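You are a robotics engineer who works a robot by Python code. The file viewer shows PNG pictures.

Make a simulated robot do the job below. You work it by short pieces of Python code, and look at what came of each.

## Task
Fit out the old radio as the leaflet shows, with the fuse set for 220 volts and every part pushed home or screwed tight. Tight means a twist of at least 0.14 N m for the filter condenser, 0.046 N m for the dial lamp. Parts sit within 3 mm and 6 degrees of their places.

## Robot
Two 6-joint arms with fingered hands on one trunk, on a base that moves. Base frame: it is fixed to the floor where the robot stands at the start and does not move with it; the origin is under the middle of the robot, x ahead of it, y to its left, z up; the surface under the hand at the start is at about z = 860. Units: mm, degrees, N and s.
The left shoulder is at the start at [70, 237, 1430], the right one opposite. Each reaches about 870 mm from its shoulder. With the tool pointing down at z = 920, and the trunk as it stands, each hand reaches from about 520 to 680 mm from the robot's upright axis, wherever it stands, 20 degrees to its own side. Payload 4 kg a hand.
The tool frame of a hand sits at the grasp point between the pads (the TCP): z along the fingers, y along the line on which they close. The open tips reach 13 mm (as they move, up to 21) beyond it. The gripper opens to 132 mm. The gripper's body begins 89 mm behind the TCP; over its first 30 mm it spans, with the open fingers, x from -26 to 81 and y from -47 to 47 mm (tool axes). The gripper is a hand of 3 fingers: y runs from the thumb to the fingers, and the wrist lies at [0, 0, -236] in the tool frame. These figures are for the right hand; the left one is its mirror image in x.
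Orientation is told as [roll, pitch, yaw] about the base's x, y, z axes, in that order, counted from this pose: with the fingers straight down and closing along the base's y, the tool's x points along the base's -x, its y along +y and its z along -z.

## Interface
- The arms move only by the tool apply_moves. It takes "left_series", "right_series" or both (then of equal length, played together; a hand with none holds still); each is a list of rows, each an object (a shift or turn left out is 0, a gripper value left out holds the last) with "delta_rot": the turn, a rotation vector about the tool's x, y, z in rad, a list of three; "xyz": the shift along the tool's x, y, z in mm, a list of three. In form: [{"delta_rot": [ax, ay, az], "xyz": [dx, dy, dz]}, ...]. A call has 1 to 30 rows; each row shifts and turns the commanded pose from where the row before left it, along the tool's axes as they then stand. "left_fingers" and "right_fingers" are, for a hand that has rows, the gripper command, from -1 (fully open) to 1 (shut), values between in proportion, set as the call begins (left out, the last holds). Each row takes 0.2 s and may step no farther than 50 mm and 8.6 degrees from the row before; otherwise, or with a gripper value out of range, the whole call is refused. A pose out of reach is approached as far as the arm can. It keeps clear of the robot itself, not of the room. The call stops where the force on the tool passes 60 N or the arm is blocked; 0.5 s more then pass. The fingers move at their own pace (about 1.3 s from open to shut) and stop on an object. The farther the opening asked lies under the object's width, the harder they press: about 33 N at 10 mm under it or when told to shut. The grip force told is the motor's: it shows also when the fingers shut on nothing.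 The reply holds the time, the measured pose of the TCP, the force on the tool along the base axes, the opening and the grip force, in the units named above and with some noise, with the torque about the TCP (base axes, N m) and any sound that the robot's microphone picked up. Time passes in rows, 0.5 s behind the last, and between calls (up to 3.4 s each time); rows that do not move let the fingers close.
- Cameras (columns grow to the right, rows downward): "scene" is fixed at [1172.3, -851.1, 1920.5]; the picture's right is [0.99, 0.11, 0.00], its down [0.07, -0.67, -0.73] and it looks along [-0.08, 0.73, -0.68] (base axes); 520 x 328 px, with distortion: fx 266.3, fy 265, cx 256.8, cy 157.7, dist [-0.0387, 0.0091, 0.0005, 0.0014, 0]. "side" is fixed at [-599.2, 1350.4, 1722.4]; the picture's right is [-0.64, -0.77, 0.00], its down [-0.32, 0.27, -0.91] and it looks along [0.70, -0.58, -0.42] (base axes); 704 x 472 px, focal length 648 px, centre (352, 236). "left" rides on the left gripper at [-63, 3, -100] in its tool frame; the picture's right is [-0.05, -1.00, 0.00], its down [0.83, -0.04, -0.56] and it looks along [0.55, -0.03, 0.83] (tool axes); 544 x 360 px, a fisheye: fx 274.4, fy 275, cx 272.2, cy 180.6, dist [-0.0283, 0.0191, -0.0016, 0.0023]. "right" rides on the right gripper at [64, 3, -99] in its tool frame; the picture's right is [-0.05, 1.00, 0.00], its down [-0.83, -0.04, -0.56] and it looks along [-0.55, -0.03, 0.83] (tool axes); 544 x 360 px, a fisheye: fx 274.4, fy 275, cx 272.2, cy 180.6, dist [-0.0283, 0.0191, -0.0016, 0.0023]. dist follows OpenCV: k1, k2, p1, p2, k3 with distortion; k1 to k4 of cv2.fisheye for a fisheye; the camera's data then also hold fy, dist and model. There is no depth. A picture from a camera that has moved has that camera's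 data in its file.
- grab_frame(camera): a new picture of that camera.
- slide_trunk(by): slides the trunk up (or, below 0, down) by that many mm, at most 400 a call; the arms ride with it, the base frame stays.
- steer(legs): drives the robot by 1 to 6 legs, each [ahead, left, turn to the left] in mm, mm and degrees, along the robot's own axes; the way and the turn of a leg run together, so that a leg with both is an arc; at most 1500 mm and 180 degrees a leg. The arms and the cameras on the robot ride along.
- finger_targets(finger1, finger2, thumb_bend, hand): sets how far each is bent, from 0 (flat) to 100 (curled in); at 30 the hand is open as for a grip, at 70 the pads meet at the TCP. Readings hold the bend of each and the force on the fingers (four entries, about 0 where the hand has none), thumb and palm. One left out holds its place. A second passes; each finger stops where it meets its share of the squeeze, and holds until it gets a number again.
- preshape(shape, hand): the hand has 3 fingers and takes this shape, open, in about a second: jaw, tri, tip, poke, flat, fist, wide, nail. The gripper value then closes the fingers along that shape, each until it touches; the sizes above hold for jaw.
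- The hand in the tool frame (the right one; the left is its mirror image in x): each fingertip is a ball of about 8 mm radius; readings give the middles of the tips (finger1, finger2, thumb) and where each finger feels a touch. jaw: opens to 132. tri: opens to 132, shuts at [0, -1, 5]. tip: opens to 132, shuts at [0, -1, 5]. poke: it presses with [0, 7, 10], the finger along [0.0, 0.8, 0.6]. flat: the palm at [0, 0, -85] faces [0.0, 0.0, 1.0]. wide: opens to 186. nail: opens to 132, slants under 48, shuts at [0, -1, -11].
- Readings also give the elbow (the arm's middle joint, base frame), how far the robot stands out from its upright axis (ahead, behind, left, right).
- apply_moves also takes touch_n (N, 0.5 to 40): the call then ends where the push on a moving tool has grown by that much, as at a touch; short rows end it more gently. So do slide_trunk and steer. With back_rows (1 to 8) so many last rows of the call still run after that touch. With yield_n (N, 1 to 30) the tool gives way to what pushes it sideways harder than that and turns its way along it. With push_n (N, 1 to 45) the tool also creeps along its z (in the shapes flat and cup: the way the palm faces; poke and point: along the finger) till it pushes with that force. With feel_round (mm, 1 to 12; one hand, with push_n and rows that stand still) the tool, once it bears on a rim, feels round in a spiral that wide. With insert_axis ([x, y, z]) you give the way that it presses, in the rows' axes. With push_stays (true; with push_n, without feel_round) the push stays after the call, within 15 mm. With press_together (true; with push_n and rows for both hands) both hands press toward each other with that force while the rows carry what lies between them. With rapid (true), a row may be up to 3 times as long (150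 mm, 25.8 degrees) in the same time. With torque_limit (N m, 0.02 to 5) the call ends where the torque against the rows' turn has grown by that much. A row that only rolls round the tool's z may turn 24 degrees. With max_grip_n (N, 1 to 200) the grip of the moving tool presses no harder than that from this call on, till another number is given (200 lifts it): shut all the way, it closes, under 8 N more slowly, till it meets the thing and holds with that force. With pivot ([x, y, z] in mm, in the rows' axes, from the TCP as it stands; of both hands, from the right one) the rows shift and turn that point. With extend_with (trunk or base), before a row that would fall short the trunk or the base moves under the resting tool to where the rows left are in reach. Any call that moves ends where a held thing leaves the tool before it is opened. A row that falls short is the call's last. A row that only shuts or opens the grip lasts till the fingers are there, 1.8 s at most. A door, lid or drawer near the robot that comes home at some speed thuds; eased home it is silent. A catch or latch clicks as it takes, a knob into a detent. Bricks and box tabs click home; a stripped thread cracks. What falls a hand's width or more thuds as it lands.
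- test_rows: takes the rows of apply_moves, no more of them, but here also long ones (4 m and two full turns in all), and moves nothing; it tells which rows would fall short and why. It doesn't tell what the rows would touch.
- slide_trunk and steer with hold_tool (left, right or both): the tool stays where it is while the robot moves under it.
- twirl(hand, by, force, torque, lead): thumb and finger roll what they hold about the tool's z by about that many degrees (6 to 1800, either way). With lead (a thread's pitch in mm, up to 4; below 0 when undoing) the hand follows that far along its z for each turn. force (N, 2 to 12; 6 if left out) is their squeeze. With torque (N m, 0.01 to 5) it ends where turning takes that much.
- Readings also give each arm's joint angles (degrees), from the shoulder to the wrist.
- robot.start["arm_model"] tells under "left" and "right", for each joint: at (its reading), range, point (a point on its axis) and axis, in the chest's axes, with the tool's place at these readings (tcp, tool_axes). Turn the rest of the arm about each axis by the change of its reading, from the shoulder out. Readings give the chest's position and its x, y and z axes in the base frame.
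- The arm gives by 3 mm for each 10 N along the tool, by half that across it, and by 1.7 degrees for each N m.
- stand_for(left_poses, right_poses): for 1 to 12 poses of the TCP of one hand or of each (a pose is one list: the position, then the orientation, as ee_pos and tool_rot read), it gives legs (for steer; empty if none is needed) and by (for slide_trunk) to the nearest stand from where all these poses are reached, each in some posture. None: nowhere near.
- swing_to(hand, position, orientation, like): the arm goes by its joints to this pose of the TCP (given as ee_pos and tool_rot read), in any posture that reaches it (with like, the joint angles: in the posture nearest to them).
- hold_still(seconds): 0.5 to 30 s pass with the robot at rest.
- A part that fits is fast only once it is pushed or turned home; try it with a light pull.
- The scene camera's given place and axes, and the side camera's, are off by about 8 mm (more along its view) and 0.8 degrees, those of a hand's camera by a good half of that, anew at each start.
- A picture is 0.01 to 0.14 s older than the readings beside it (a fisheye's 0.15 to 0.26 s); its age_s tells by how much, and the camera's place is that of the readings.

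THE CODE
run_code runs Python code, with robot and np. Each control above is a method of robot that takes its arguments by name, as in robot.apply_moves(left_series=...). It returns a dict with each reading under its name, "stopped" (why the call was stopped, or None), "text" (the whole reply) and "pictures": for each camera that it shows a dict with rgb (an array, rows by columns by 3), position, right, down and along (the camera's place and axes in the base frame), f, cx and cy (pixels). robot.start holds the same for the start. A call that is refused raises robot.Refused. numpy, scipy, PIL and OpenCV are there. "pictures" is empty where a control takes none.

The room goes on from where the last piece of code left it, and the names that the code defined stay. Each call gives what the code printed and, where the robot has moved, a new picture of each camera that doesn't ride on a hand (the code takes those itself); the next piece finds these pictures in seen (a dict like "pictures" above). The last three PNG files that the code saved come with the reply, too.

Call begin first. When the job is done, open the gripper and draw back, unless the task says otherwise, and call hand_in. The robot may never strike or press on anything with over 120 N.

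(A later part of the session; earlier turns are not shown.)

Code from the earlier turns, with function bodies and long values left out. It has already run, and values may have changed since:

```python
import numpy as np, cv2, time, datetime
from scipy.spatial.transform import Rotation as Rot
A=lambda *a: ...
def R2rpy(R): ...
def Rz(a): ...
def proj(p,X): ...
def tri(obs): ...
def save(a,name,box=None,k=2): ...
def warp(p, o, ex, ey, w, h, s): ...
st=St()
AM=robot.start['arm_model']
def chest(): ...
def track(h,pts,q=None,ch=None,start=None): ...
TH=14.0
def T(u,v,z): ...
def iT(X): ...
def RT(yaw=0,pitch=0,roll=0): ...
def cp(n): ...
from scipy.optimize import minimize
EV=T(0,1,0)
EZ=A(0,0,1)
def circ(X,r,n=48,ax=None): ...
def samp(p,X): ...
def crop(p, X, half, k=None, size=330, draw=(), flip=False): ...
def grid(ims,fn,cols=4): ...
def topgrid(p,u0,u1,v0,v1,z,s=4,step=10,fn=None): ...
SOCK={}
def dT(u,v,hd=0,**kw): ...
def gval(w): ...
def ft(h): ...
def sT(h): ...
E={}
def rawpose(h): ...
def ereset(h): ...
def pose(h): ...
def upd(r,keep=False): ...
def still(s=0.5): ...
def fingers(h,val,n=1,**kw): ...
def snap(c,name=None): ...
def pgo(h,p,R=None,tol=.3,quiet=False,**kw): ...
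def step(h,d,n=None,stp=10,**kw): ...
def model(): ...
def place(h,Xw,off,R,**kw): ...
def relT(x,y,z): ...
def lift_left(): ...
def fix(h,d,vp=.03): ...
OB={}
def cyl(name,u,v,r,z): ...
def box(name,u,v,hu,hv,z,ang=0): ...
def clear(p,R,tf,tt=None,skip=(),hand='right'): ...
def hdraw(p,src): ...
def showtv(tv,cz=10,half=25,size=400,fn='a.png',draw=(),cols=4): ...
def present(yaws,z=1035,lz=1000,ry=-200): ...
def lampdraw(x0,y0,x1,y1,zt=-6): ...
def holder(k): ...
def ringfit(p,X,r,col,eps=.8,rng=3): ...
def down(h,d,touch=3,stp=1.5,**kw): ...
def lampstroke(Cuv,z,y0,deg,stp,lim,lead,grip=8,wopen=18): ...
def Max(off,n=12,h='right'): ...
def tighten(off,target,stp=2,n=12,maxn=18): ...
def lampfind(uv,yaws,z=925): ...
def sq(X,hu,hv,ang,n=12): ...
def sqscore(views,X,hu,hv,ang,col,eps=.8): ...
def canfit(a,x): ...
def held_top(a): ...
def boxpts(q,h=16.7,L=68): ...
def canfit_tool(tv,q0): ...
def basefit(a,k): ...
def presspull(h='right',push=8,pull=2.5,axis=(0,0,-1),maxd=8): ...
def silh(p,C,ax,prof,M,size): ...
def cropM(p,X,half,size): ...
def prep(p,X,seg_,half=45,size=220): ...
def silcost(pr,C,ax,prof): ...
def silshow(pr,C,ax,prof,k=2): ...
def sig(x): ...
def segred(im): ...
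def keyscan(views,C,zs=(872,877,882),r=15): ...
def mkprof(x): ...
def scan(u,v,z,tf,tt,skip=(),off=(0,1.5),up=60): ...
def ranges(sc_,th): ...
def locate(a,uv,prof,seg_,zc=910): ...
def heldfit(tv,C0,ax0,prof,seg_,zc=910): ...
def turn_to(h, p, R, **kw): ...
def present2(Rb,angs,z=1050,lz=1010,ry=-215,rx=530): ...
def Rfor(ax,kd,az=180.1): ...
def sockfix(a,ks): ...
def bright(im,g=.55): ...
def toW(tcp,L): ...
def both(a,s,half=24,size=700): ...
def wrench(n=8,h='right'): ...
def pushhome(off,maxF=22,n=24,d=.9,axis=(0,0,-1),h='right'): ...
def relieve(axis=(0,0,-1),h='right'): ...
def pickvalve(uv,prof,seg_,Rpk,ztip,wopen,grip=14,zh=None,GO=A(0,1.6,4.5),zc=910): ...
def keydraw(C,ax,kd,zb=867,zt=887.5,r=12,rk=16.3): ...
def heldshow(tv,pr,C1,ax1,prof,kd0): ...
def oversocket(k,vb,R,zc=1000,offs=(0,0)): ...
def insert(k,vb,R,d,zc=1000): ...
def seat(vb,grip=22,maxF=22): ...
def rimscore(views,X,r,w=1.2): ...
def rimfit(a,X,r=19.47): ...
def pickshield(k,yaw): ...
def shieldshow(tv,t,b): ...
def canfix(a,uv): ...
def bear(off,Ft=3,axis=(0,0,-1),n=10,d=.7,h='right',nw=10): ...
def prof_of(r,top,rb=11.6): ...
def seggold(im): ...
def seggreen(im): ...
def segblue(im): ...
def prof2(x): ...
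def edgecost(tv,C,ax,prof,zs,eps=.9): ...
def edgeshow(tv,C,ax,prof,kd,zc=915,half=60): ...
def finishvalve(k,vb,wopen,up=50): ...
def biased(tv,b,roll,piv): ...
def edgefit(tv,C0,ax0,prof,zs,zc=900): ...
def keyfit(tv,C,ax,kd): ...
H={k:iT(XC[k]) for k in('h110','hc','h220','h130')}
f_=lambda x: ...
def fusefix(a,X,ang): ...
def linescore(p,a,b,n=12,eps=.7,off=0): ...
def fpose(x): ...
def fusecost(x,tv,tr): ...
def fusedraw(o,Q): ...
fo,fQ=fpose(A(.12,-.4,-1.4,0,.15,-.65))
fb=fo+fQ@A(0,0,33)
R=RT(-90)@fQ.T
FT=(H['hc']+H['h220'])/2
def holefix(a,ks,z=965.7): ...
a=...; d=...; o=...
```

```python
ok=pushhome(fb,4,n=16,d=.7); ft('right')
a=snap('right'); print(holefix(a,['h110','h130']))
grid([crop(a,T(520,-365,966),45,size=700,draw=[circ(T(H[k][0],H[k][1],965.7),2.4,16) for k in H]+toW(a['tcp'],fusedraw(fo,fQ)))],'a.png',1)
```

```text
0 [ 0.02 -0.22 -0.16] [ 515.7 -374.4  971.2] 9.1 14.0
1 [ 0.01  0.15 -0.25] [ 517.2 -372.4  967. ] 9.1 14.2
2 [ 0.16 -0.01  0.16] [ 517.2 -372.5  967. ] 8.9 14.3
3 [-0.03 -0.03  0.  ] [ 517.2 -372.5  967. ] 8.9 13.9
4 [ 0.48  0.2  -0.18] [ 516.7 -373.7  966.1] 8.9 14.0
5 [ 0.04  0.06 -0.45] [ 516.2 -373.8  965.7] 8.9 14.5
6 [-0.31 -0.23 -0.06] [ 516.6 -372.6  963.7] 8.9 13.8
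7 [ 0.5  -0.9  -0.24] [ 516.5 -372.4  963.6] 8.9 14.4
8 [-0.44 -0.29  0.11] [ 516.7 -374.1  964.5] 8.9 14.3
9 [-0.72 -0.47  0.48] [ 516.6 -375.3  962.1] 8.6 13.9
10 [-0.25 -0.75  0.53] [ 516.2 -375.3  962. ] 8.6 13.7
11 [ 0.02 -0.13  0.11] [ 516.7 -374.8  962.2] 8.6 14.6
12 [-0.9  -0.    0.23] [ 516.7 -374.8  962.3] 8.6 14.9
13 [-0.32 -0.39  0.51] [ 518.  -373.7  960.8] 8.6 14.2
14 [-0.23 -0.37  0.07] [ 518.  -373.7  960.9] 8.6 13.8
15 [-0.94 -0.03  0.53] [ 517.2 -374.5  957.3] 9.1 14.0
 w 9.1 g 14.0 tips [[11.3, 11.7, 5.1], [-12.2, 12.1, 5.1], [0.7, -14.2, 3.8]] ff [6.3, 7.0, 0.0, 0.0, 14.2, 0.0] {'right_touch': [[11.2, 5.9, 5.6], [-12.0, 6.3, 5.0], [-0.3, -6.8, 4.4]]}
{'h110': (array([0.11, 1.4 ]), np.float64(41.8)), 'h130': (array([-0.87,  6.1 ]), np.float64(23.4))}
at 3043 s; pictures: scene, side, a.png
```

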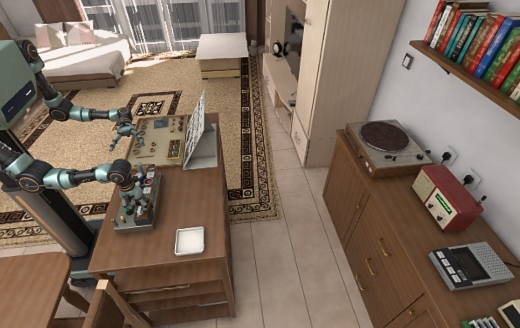

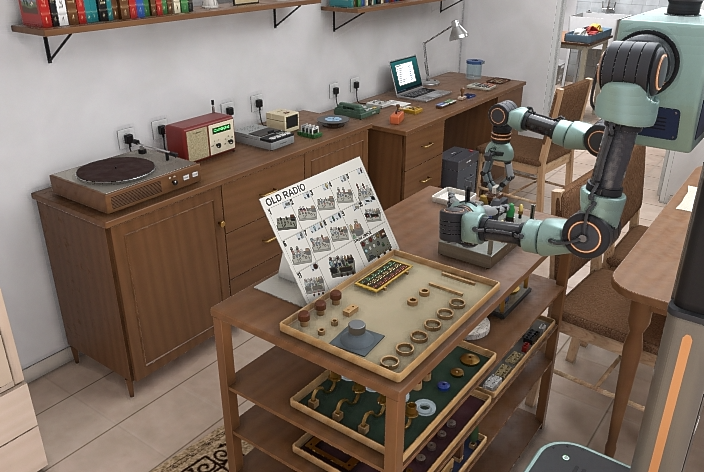

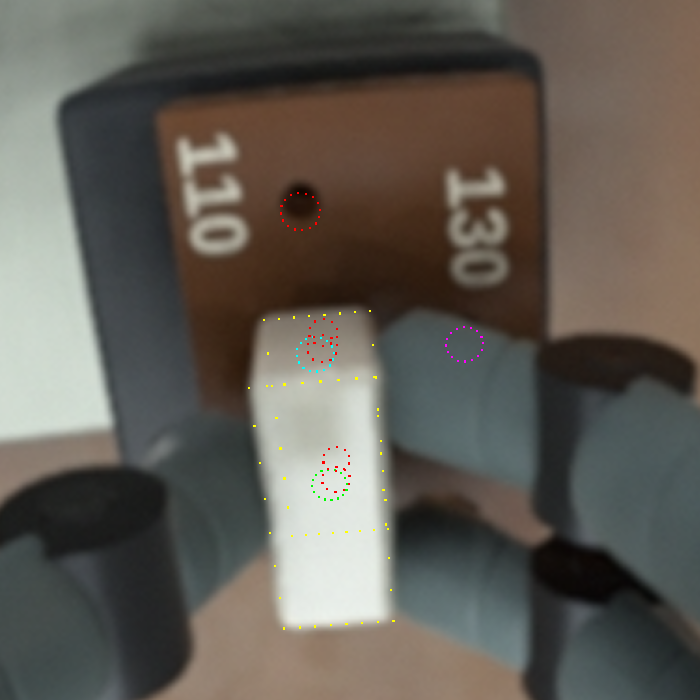

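```python
step('right',(-.4,-.2,0)); fingers('right',1,n=3,max_grip_n=22); still(1)
ok=pushhome(fb,16,n=22,d=.8); ft('right')
```

```text
0 [ 0.4  -0.15  0.23] [ 516.2 -373.8  957.6] 9.1 21.8
1 [0.48 0.54 0.22] [ 516.  -373.9  957.5] 9.1 22.2
2 [ 0.16 -0.38  0.68] [ 516.9 -374.7  955.9] 9.1 22.2
3 [ 0.89 -0.2   0.69] [ 516.8 -374.   955.2] 9.1 21.8
4 [ 1.2  -0.19  1.05] [ 516.8 -374.   955.1] 9.1 22.0
5 [ 0.04 -0.25  0.83] [ 516.  -375.2  954.5] 9.1 22.1
6 [ 0.28 -0.13  2.59] [ 515.7 -375.1  954.3] 9.1 22.0
  !! heard: snap
7 [ 0.35 -0.17  4.52] [ 515.6 -375.1  954.3] 9.2 22.2
 w 9.2 g 22.2 tips [[11.3, 11.7, 5.1], [-12.2, 12.1, 5.1], [-0.4, -13.0, 3.8]] ff [10.4, 11.7, 0.1, 0.1, 21.9, 0.0] {'right_touch': [[10.3, 6.0, 4.8], [-12.9, 7.2, 4.9], [-0.4, -8.0, 3.7]]}
at 3052 s; pictures: scene, side
```

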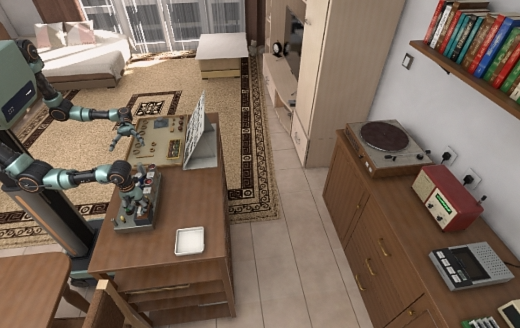

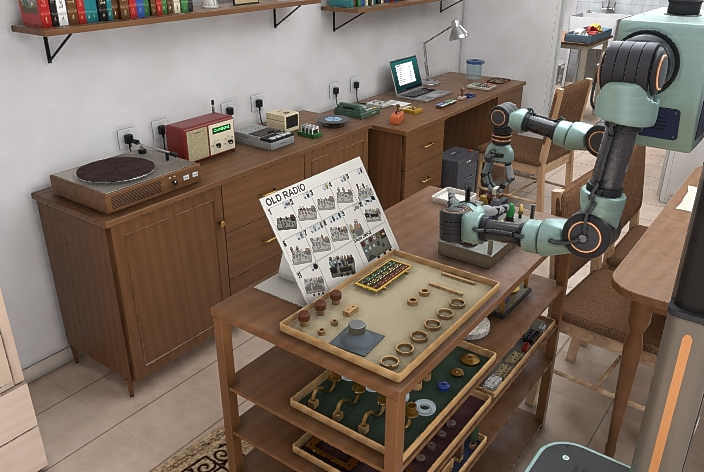

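```python
pushhome(fb,9,n=5); relieve(); presspull(push=3,pull=1.5); relieve()
fingers('right',gval(26),n=3); still(1); ft('right')
step('right',(0,0,20),stp=2,touch_n=2.5); step('right',(0,0,25),stp=8); fingers('right',gval(80),n=3); still()
a=snap('right'); pgo('right',T(540,-375,1030),RT(0),quiet=True); a2=snap('right')
dr=[sq(T(FT[0],FT[1],986.7),6.5,15.5,0),sq(T(FT[0],FT[1],965.7),6.5,15.5,0)]
grid([crop(p,T(520,-365,970),45,size=600,draw=dr) for p in(a,a2)],'a.png',2)
del OB['fuse']; box('fuse',FT[0],FT[1],6.5,15.5,987)
```

```text
0 [ 0.2  -0.09  4.7 ] [ 515.6 -375.1  954.3] 9.2 22.0
1 [ 0.23 -0.33  6.29] [ 515.7 -375.   954.2] 9.2 21.8
2 [ 0.22 -0.27  8.73] [ 515.7 -375.   954.1] 9.3 21.9
3 [-2.11  0.05 10.71] [ 516.  -374.4  953.1] 9.1 22.2
relieved [ 0.93 -2.17  1.72]
pushed 0.8 F [ 0.07 -2.27  3.47] raw [ 516.06 -374.37  985.1 ]
pulled 3.2 F [ 2.33 -2.75 -2.79] raw [ 514.56 -375.85  985.1 ]
end F [-0.25 -2.68  3.14]
relieved [ 1.16 -1.43  1.46]
 w 25.8 g 0.1 tips [[12.0, 20.5, 5.2], [-12.0, 20.2, 5.9], [-0.6, -21.8, 4.5]] ff [0.0, 0.0, 0.1, 0.0, 0.1, 0.0] {}
at 3081 s; pictures: scene, side, a.png
```

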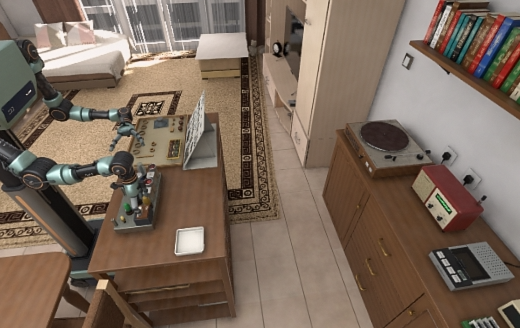

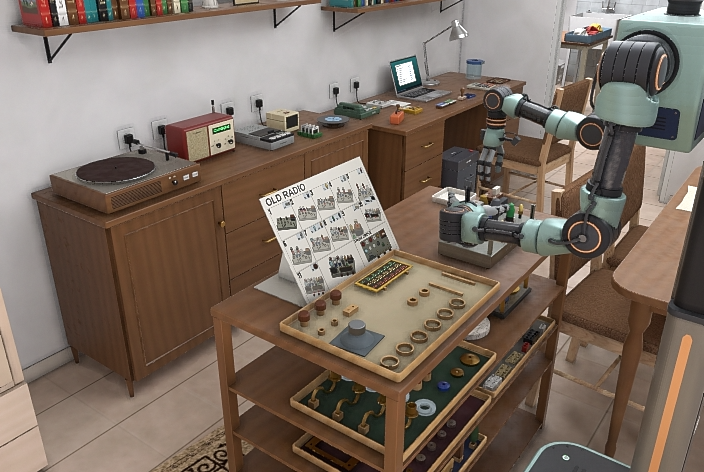

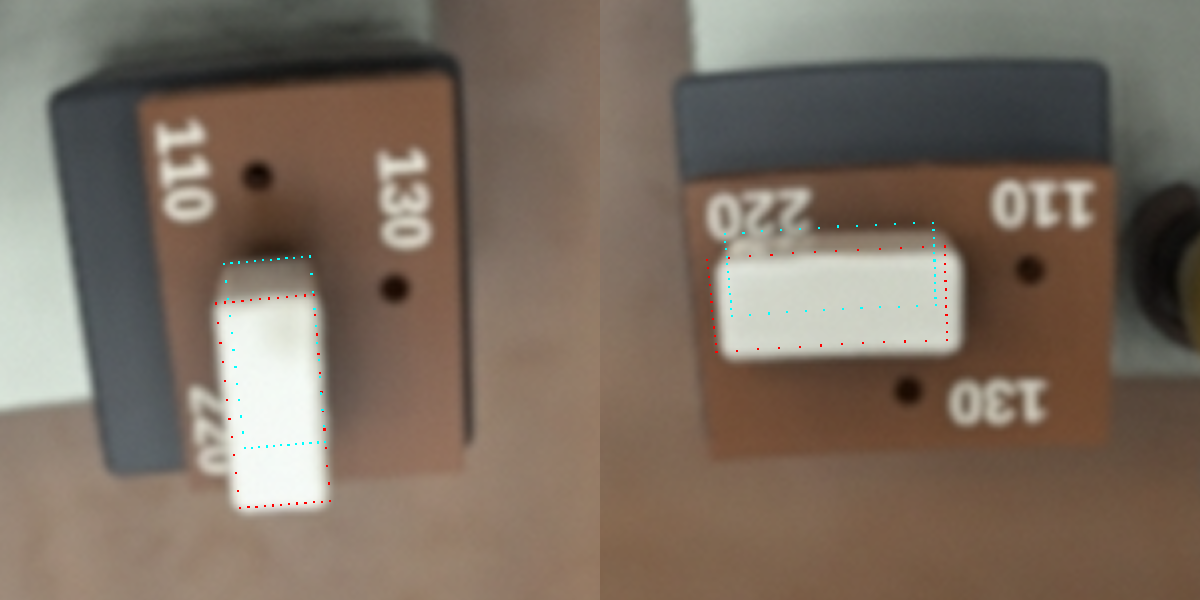

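```python
pgo('right',T(500,-375,1050),RT(-45),quiet=True); fingers('right',gval(60),n=3)
pgo('right',T(392,-420,1040),RT(-90),quiet=True)
pgo('right',T(392,-425,985),RT(-90),quiet=True); snap('right','P4a')
pgo('right',T(392,-250,990),RT(-90),quiet=True); snap('right','P3a')
pgo('right',T(392,-220,990),RT(-90),quiet=True); snap('right','P2a')
ims=[topgrid(cp('P4a'),377,407,-400,-370,955,s=16,step=5),topgrid(cp('P3a'),377,407,-220,-190,955,s=16,step=5),topgrid(cp('P2a'),377,407,-190,-160,955,s=16,step=5)]
grid([bright(i,.7) for i in ims],'a.png',3)
grid([cv2.resize(st.pics[n]['rgb'],None,fx=1.5,fy=1.5) for n in('P4a','P3a')],'b.png',2)
```

```text
!! right hand out of reach, approached as far as the arm can: row 1 (row 1: the arm would meet the robot's body; short by 12.0 mm and 0.0 degrees)
  !! right hand out of reach, approached as far as the arm can: row 1 (row 1: the arm would meet the robot's body; short by 14.0 mm and 0.0 degrees)
  !! right hand out of reach, approached as far as the arm can: row 1 (row 1: the arm would meet the robot's body; short by 14.0 mm and 0.0 degrees)
at 3096 s; pictures: scene, side, a.png, b.png
```

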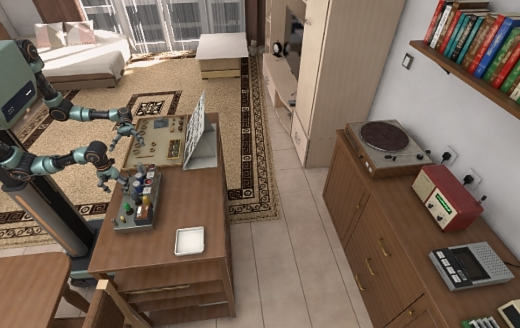

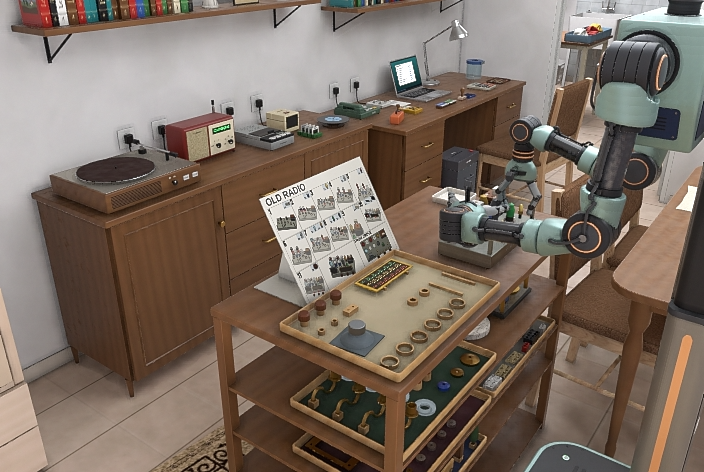

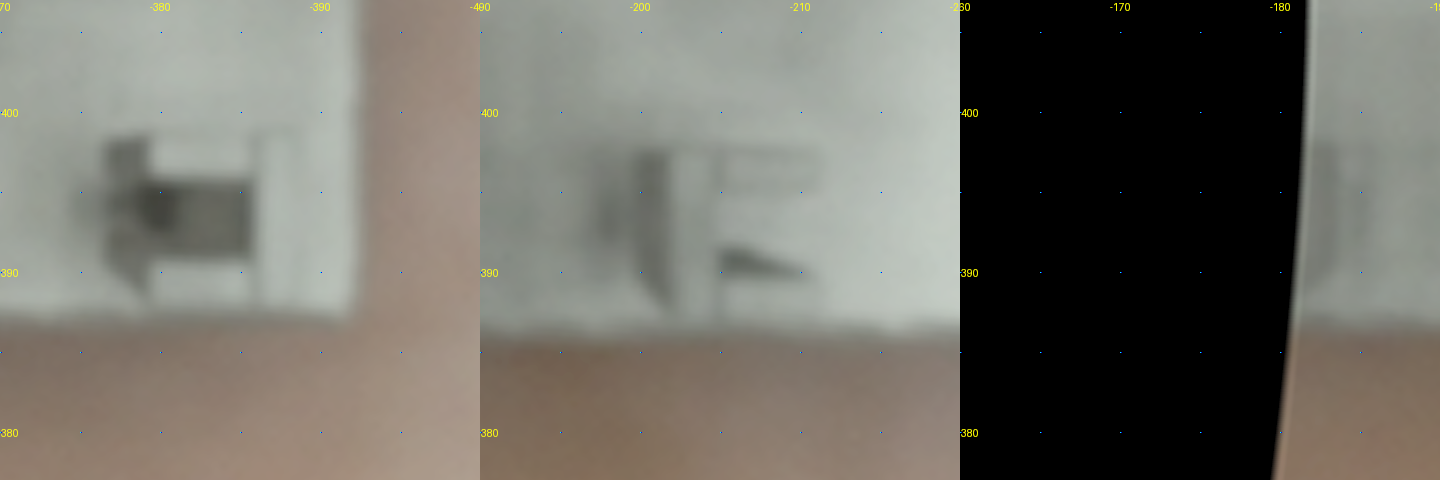

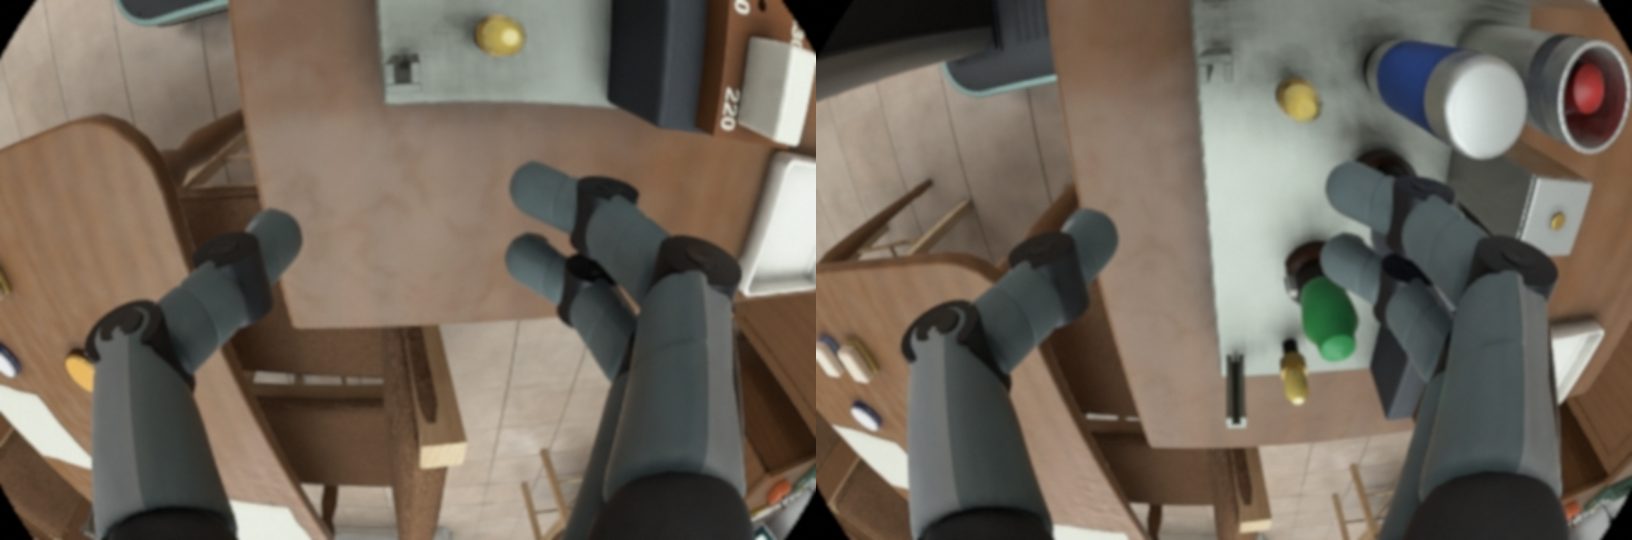

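```python
p,R_=pose('right'); print(clear(p,R_,38,39),[clear(T(392,v,990),RT(-90),38,39) for v in(-317,-290,-267,-250)]); sT('right')
pgo('right',T(392,-250,1045),RT(-90),quiet=True)
L=[]
for n in st.pics:
    if 'hand' not in st.pics[n]: continue
    p=cp(n); Xf=T(383,-290,883); c=proj(p,Xf)[0]; d=iT(p['position']-Xf)
    if 5<c[0]<540 and 5<c[1]<355 and -T(*d)@p['along']>0 and d[0]<-20: L.append((round(-d[0]/np.linalg.norm(d)**2*1000,2),n,d.round()))
L.sort(key=lambda t:-t[0]); print(L[:8])
grid([bright(warp(cp(n),T(383,-170,915),-EV,-EZ,250,65,6),.6) for _,n,_2 in L[:3]],'a.png',1)
```

```text
(-2.9, 'grey') [(4.5, 'green'), (-1.7, 'grey'), (-1.4, 'grey'), (-2.9, 'grey')]
right t 3095.6 uvz [ 392.2 -247.1  989.6] rpy [ -0.2  -0.1 -90. ] F [-0.6  0.6 -0.6] M [0.002, 0.01, -0.03] w 59.5 g 0.2 q [   2  -10    0  103  -11 -105   -3]
  !! right hand out of reach, approached as far as the arm can: row 1 (row 1: the arm would meet the robot's body; short by 17.0 mm and 0.0 degrees)
  !! right hand out of reach, approached as far as the arm can: row 1 (row 1: the arm would meet the robot's body; short by 18.0 mm and 0.0 degrees)
  !! right hand out of reach, approached as far as the arm can: row 1 (row 1: the arm would meet the robot's body; short by 19.0 mm and 0.0 degrees)
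[(np.float64(0.07), 'LY1', array([ -78., 1057.,  152.]))]
at 3097 s; pictures: scene, side, a.png
```

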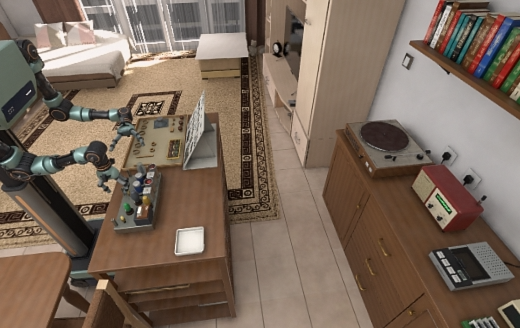

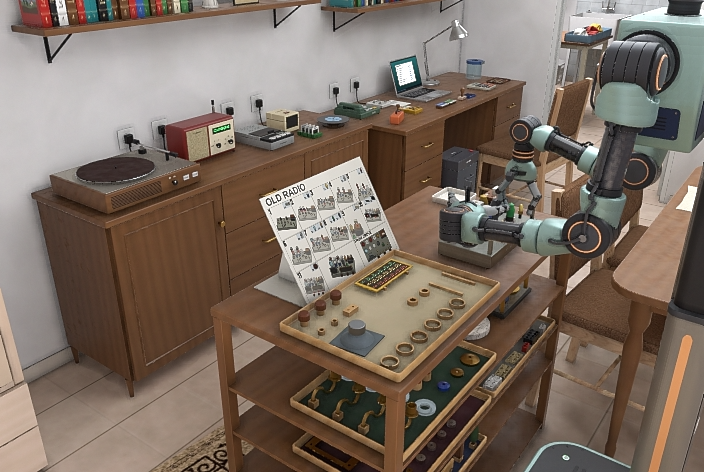

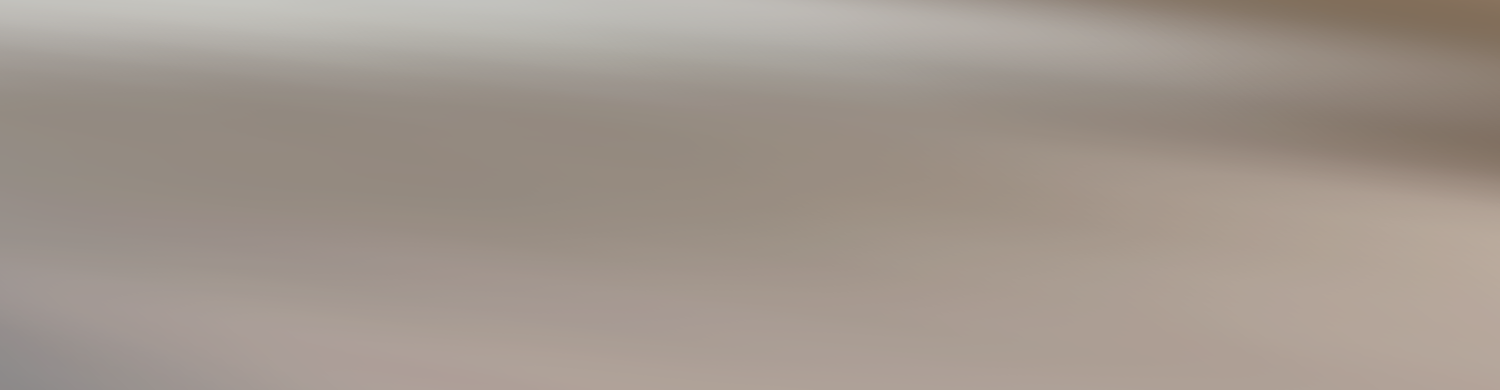

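```python
def tipw(h):
    t=A(st.r[h+'_fingertips']); return float(t[:2,1].mean()),float(-t[2,1])
def pathclear(h,p,R,frm=None,skip=(),tw=None):
    p0,Ra=frm or pose(h); rv=Rot.from_matrix(Ra.T@R).as_rotvec(); tf,tt=tw or tipw(h)
    n=int(max(3,np.linalg.norm(p-p0)/8,np.degrees(np.linalg.norm(rv))/5))
    return min(clear(p0+(p-p0)*s_,Ra@Rot.from_rotvec(rv*s_).as_matrix(),tf,tt,skip,h) for s_ in np.linspace(0,1,n))
def mv(h,p,R=None,minc=4,skip=(),**kw):
    R=pose(h)[1] if R is None else R; c=pathclear(h,A(p),R,skip=skip)
    if c[0]<minc: raise RuntimeError('clearance %s'%(c,))
    kw.setdefault('quiet',True); pgo(h,p,R,**kw)
box('table',313+330,-40,330,620,860); box('dining',-400,-1100,580,745,766)
sT('right'); mv('right',T(392,-330,1030)); mv('right',T(430,-330,1055),RT(-150))
dT(-290,10)
print([(k,v) for k,v in st.r.items() if 'trunk' in k or 'stands' in k])
upd(robot.slide_trunk(by=-60)); sT('right'); sT('left')
for pz in((T(300,-290,960),RT(-180,60)),(T(330,-290,905),RT(-180,75)),(T(370,-290,885),RT(-180,76))):
    print(track('right',[(pose('right')[0],RT(-180)),pz]))
print(AM['right']['range'])
```

```text
right t 3097.0 uvz [ 391.4 -247.   989.9] rpy [ -0.2  -0.1 -90. ] F [-0.2 -0.5 -0.2] M [0.015, 0.017, -0.01] w 59.5 g 0.0 q [   2  -10    0  103  -11 -105   -3]
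Traceback (most recent call last):
  File "code173", line 13, in <module>
    sT('right'); mv('right',T(392,-330,1030)); mv('right',T(430,-330,1055),RT(-150))
                 ~~^^^^^^^^^^^^^^^^^^^^^^^^^^
  File "code173", line 10, in mv
    if c[0]<minc: raise RuntimeError('clearance %s'%(c,))
                  ^^^^^^^^^^^^^^^^^^^^^^^^^^^^^^^^^^^^^^^
RuntimeError: clearance (-1.8, 'grey')
at 3097 s; pictures: none, as the robot has not moved
```

```python
s=SOCK['grey']; cyl('grey',s[0],s[1],18.9,975); cyl('greyN',s[0],s[1],13.6,995)
s=SOCK['glass']; cyl('glass',s[0],s[1],19.8,985); cyl('glassN',s[0],s[1],15,1008)
fingers('right',gval(24),n=4); ereset('right'); ft('right')
mv('right',T(392,-300,995),RT(-90)); mv('right',T(400,-330,1035)); mv('right',T(440,-330,1055),RT(-150))
dT(-290,10)
print([(k,v) for k,v in st.r.items() if 'trunk' in k or 'stands' in k])
upd(robot.slide_trunk(by=-60)); sT('right'); sT('left')
for pz in((T(300,-290,960),RT(-180,60)),(T(330,-290,905),RT(-180,75)),(T(370,-290,885),RT(-180,76))):
    print(track('right',[(pose('right')[0],RT(-180)),pz]))
print(AM['right']['range'])
```

```text
w 24.2 g 0.0 tips [[11.7, 18.6, 5.0], [-12.1, 20.4, 6.0], [-0.1, -20.9, 3.9]] ff [0.0, 0.0, 0.0, 0.0, 0.0, 0.0] {}
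base [-282.8  -62.7   13.8]
base uv [-289.57    7.58]
[('trunk travel left (down, up)', [-935.0, 5.0]), ('stands out', [557.0, 260.0, 298.0, 343.0])]
right t 3110.5 uvz [ 181.5 -274.3  997.1] rpy [   0.1   -0.2 -149.5] F [ 0.6 -0.2  0.2] M [-0.005, 0.022, 0.02] w 24.2 g 0.1 q [  14    5    0  102    4 -115   60]
left t 3110.5 uvz [ 157.8   29.2 1011.9] rpy [ -0.5 -82.  -77.1] F [ 0.   0.6 -0.9] M [-0.024, 0.027, -0.01] w 131.6 g 0.0 q [ -2   4   0  84  88 -77  -6]
(array([ -4.,  10.,   0.,  93.,   9., -29.,  91.]), np.float64(0.1), np.float64(0.2))
(array([  3.,   7.,   0.,  63., -14.,   8., 110.]), np.float64(0.1), np.float64(0.2))
(array([ 16.,   6.,   0.,  42.,  -9.,  18., 103.]), np.float64(0.1), np.float64(0.2))
[[-66.0, 170.0], [-23.0, 147.0], [0.0, 0.0], [2.0, 144.0], [-164.0, 164.0], [-115.0, 115.0], [-172.0, 172.0]]
at 3110 s; pictures: scene, side
```

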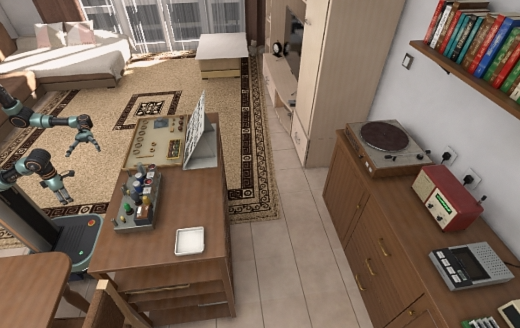

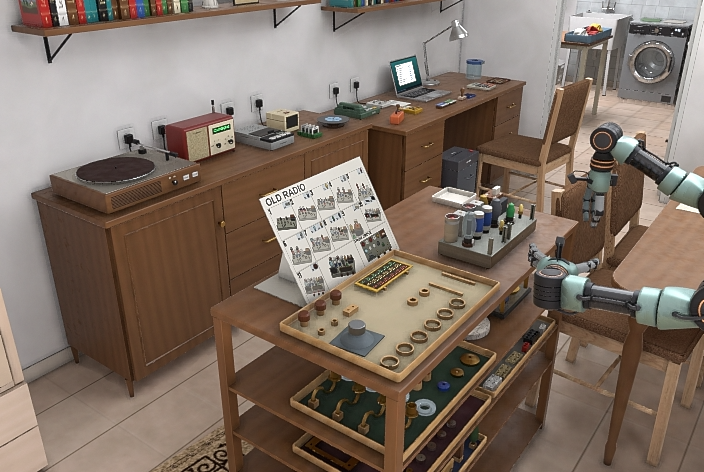

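```python
print([ (dz,track('right',[(T(370,-290,885),RT(-180,76))],q=A(10,6,0,70,0,-20,90),ch=(chest()[0]+A(0,0,dz),chest()[1]),start=(T(340,-290,885),RT(-180,76)))) for dz in(-100,-150,-200,-250)])
mv('right',T(230,-280,1000),RT(-180,30))
mv('right',T(270,-280,1080),RT(-180,62))
pgo('left',relT(450,120,1110),RT(-60,-82),quiet=True)
upd(robot.slide_trunk(by=-150)); sT('right'); sT('left')
fingers('right',gval(110),n=3)
mv('right',T(320,-290,915),RT(-180,68)); sT('right'); a=snap('right','FF1')
save(a,'b.png',k=2)
grid([bright(warp(a,T(383,-170,915),-EV,-EZ,250,65,6),.6)],'a.png',1)
```

```text
[(-100, (array([ 5.,  8.,  0., 76., 26., -6., 71.]), np.float64(30.5), np.float64(0.1))), (-150, (array([  4.,   9.,   0.,  87.,  11., -15.,  88.]), np.float64(31.7), np.float64(0.0))), (-200, (array([  4.,  10.,   0.,  96.,   8., -24.,  92.]), np.float64(33.0), np.float64(0.0))), (-250, (array([  5.,  12.,   0., 103.,   7., -32.,  95.]), np.float64(34.5), np.float64(0.1)))]
right t 3123.7 uvz [ 270.6 -280.7  931.5] rpy [  0.   61.9 179.8] F [-0.2  0.   0.7] M [-0.002, -0.01, 0.03] w 24.2 g 0.1 q [-10  11   0 120   4 -48  97]
left t 3123.7 uvz [160.3 126.2 960.3] rpy [ -0.1 -81.8 -60.1] F [-0.4 -0.2  0.3] M [0.017, -0.015, -0.03] w 131.6 g 0.0 q [-16  25   0 112 101 -52  11]
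right t 3128.0 uvz [ 320. -290.  915.] rpy [  0.  68. 180.] F [-0.8 -0.3 -0.4] M [-0.002, -0.01, 0.0] w 109.2 g 0.1 q [ -4  10   0 107   6 -35  94]
at 3128 s; pictures: scene, side, b.png, a.png
```

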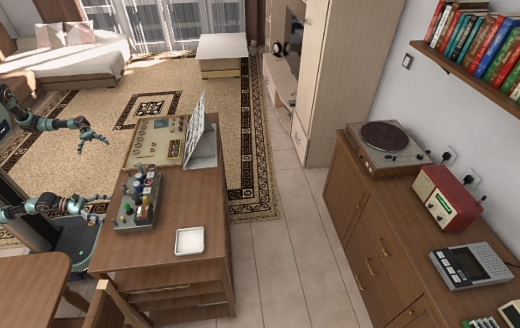

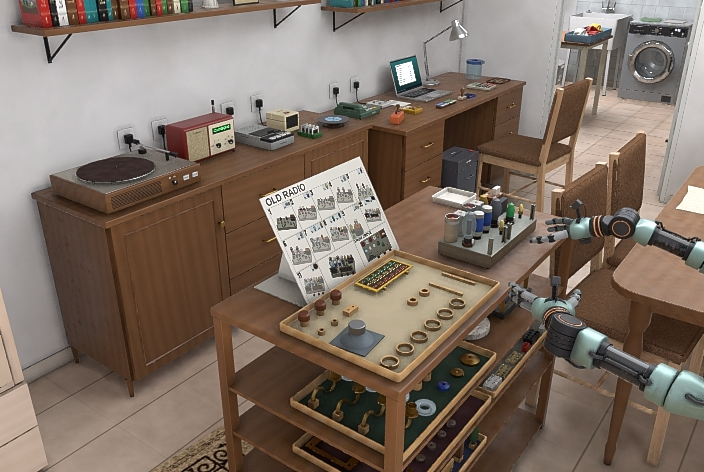

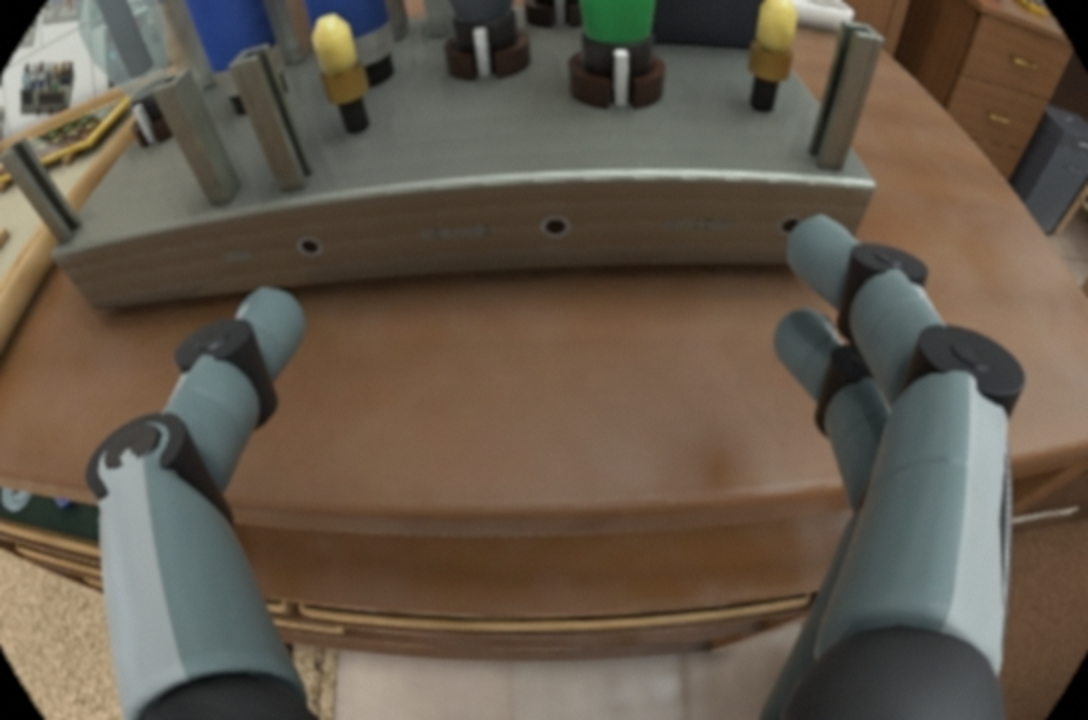

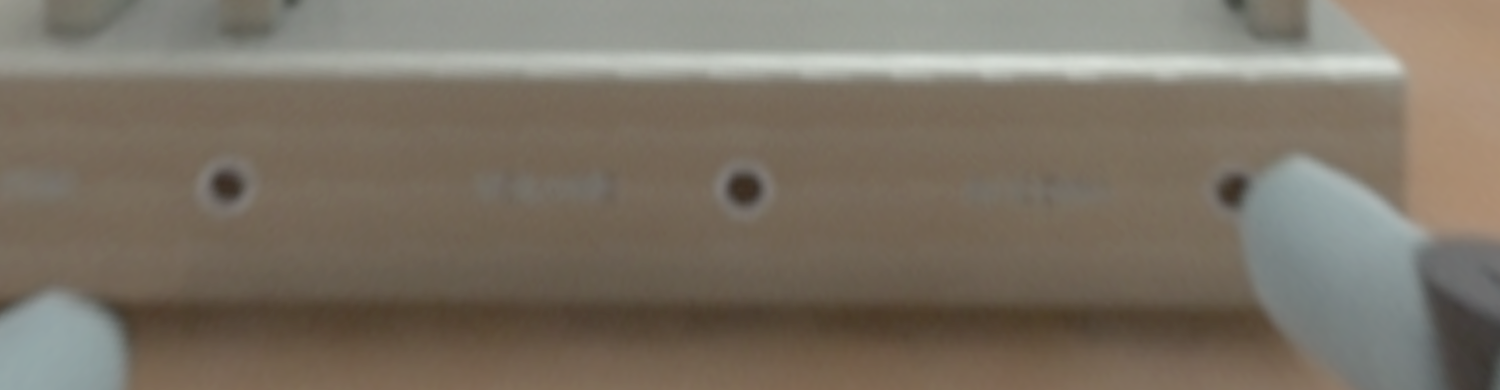

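```python
mv('right',T(355,-375,900),RT(-180,74)); snap('right','FF2')
mv('right',T(355,-294,900),RT(-180,74)); snap('right','FF3')
mv('right',T(355,-208,900),RT(-180,74)); snap('right','FF4'); sT('right')
mv('right',T(345,-215,960),RT(-180,70)); snap('right','FF5')
mv('right',T(345,-370,960),RT(-180,70)); snap('right','FF6')
ims=[bright(warp(cp(n),T(383,v+55,905),-EV,-EZ,80,40,8),.7) for n,v in(('FF2',-376),('FF3',-294),('FF4',-208))]
grid(ims,'a.png',3)
grid([cv2.resize(st.pics[n]['rgb'],None,fx=1.6,fy=1.6,interpolation=cv2.INTER_CUBIC) for n in('FF5','FF6')],'b.png',2)
```

```text
right t 3137.5 uvz [ 355.6 -207.7  899.6] rpy [  0.  74. 180.] F [ 0.2 -0.6  0.5] M [0.002, 0.01, 0.05] w 109.2 g 0.0 q [  0  -6   0  96  -5 -22  88]
at 3142 s; pictures: scene, side, a.png, b.png
```

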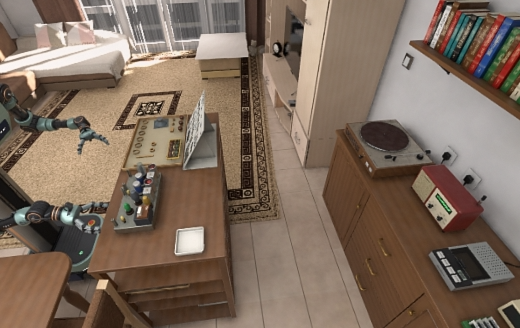

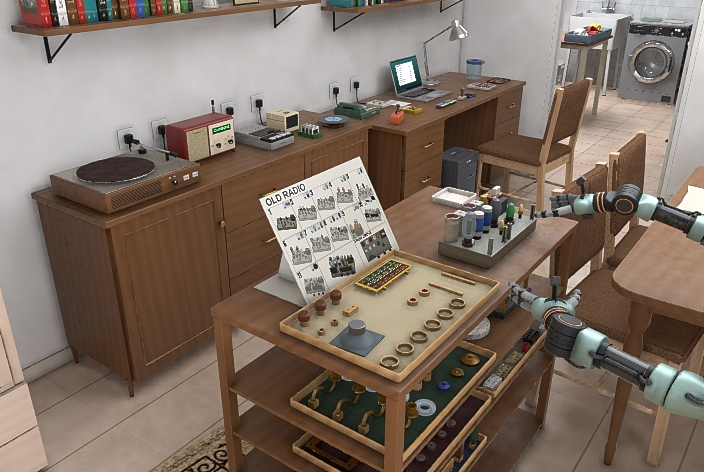

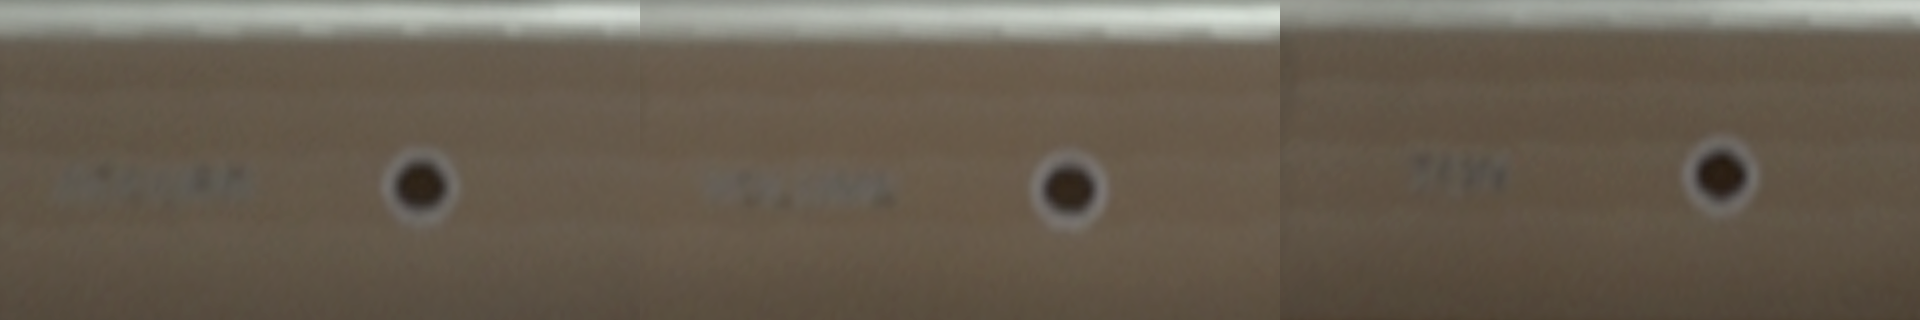

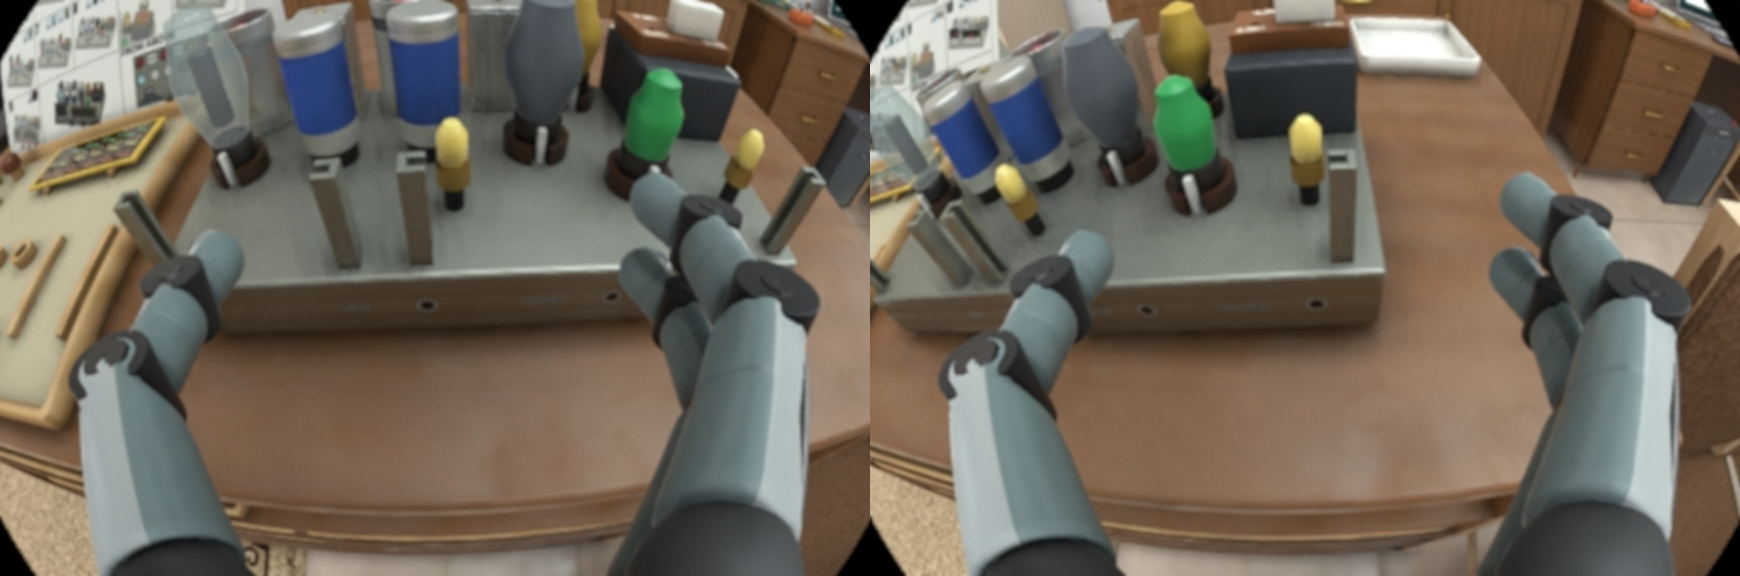

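```python
def holeuv(p,X,r=3.4):
    def sc_(d):
        C=X+EV*d[0]+EZ*d[1]; w=np.linspace(0,2*np.pi,32,endpoint=False); N=np.outer(np.cos(w),EV)+np.outer(np.sin(w),EZ)
        a,ok=samp(p,C+N*(r-1.1)); b,_=samp(p,C+N*(r+.8)); return ((a-b).mean(1)*ok).mean()
    g=min((sc_((i,j)),i,j) for i in np.arange(-5,5.1,1) for j in np.arange(-5,5.1,1))
    s_=minimize(sc_,g[1:],method='Nelder-Mead',options=dict(initial_simplex=[g[1:],[g[1]+.5,g[2]],[g[1],g[2]+.5]],xatol=.02)); return s_.x,-s_.fun
KH={}
for k,v,ns in(('k1',-208,('FF1','FF3','FF4','FF5')),('k2',-293,('FF1','FF2','FF3','FF4','FF5','FF6')),('k3',-375,('FF2','FF3','FF6'))):
    obs=[]
    for n in ns:
        p=cp(n); X=T(383,v,882.5); d,sc_=holeuv(p,X); print(k,n,d,round(sc_,1))
        if sc_>10: obs.append((p,proj(p,X+EV*d[0]+EZ*d[1])[0]))
    X,e=tri(obs); KH[k]=iT(X); print(k,KH[k],e)
mv('right',T(270,-300,960),RT(-180,62)); fingers('right',gval(60),n=3)
upd(robot.slide_trunk(by=210)); sT('right')
mv('right',relT(520,-290,1058),RT(-180,0)); turn_to('right',relT(500,-290,1056),RT(-90),quiet=True); lift_left(); sT('right'); sT('left')
print([(k,v) for k,v in st.r.items() if 'trunk' in k or 'stands' in k])
```

```text
k1 FF1 [0.19 1.51] 30.6
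k1 FF3 [11.21  0.18] 20.6
k1 FF4 [-0.07  0.62] 48.3
k1 FF5 [-0.51 -1.  ] 24.8
k1 [ 374.69 -209.09  891.28] [5.3, 5.9, 1.6, 2.0]
k2 FF1 [-1.06  1.08] 36.8
k2 FF2 [13.01  2.35] 20.1
k2 FF3 [ 0.33 -1.16] 51.9
k2 FF4 [-4.35  6.75] 15.0
k2 FF5 [-3.21 -1.01] 22.5
k2 FF6 [ 1.95 -1.39] 20.9
k2 [ 374.76 -292.76  892.25] [2.7, 7.2, 5.4, 5.7, 2.5, 5.1]
k3 FF2 [ 1.45 -0.73] 47.0
k3 FF3 [ 5.63 -4.71] 2.6
k3 FF6 [ 1.86 -1.16] 23.9
k3 [ 382.42 -373.37  882.25] [0.4, 0.3]
right t 3149.6 uvz [ 271.2 -298.5 1169.1] rpy [ -0.5  62.  179.3] F [ 0.9 -0.   0.1] M [0.049, -0.012, 0.02] w 59.3 g 0.1 q [ -8  17   0 124   7 -53 102]
right t 3160.5 uvz [ 209.6 -284.2 1055.5] rpy [  0.   0. -90.] F [ 0.6 -0.7  0.2] M [-0.024, -0.015, 0.02] w 59.3 g 0.0 q [  18    6    0   95    6 -114    0]
left t 3160.5 uvz [ 161.2   26.1 1070.1] rpy [  0.  -82.  -78.1] F [0.3 0.3 0.5] M [0.019, -0.005, 0.02] w 131.6 g 0.0 q [ -1   4   0  84  88 -78  -6]
[('trunk travel left (down, up)', [-935.0, 5.0]), ('stands out', [571.0, 260.0, 295.0, 340.0])]
at 3161 s; pictures: scene, side
```

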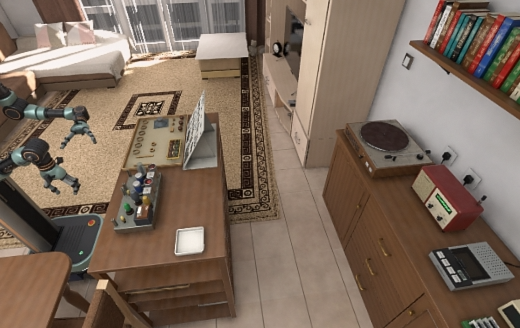

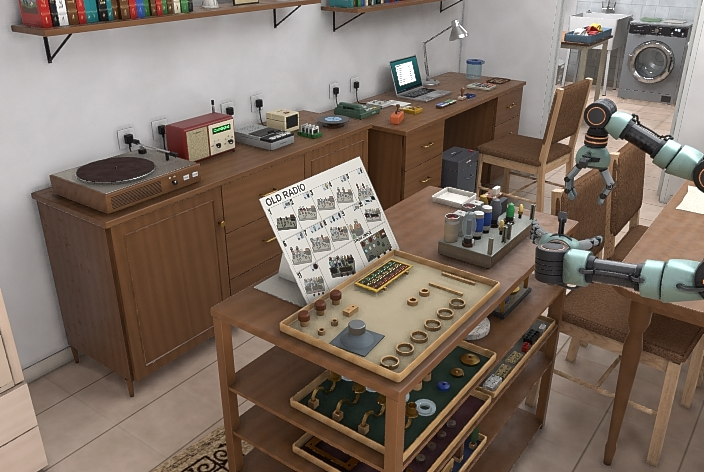

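```python
for k,v,ns in(('k1',-208,('FF1','FF4','FF5')),('k2',-293,('FF1','FF3','FF5','FF6')),('k3',-375,('FF2','FF6'))):
    obs=[]
    for n in ns:
        p=cp(n); X=T(383,v,882.5); d,sc_=holeuv(p,X); obs.append((p,proj(p,X+EV*d[0]+EZ*d[1])[0]))
    X,e=tri(obs); KH[k]=iT(X); print(k,KH[k],e)
dT(-100,300); dT(0,430)
fingers('right',-1,n=3)
mv('right',T(560,100,1010),RT(-90)); snap('right','D1')
mv('right',T(560,180,1000),RT(-90)); snap('right','D2')
mv('right',T(560,150,1000),RT(-20)); snap('right','D3')
mv('right',T(540,150,1000),RT(-180)); snap('right','D4')
grid([topgrid(cp(n),540,660,40,260,877,s=4,step=10) for n in('D1','D2','D3','D4')],'a.png',2)
```

```text
k1 [ 381.1  -208.55  885.  ] [0.8, 0.8, 0.6]
k2 [ 379.39 -293.64  886.08] [1.1, 2.6, 0.7, 0.2]
k3 [ 382.42 -373.37  882.25] [0.4, 0.3]
base [-173.8  268.7   14. ]
base uv [-103.63  302.76]
base [-100.   413.1   14.2]
base uv [  2.91 425.02]
at 3182 s; pictures: scene, side, a.png
```

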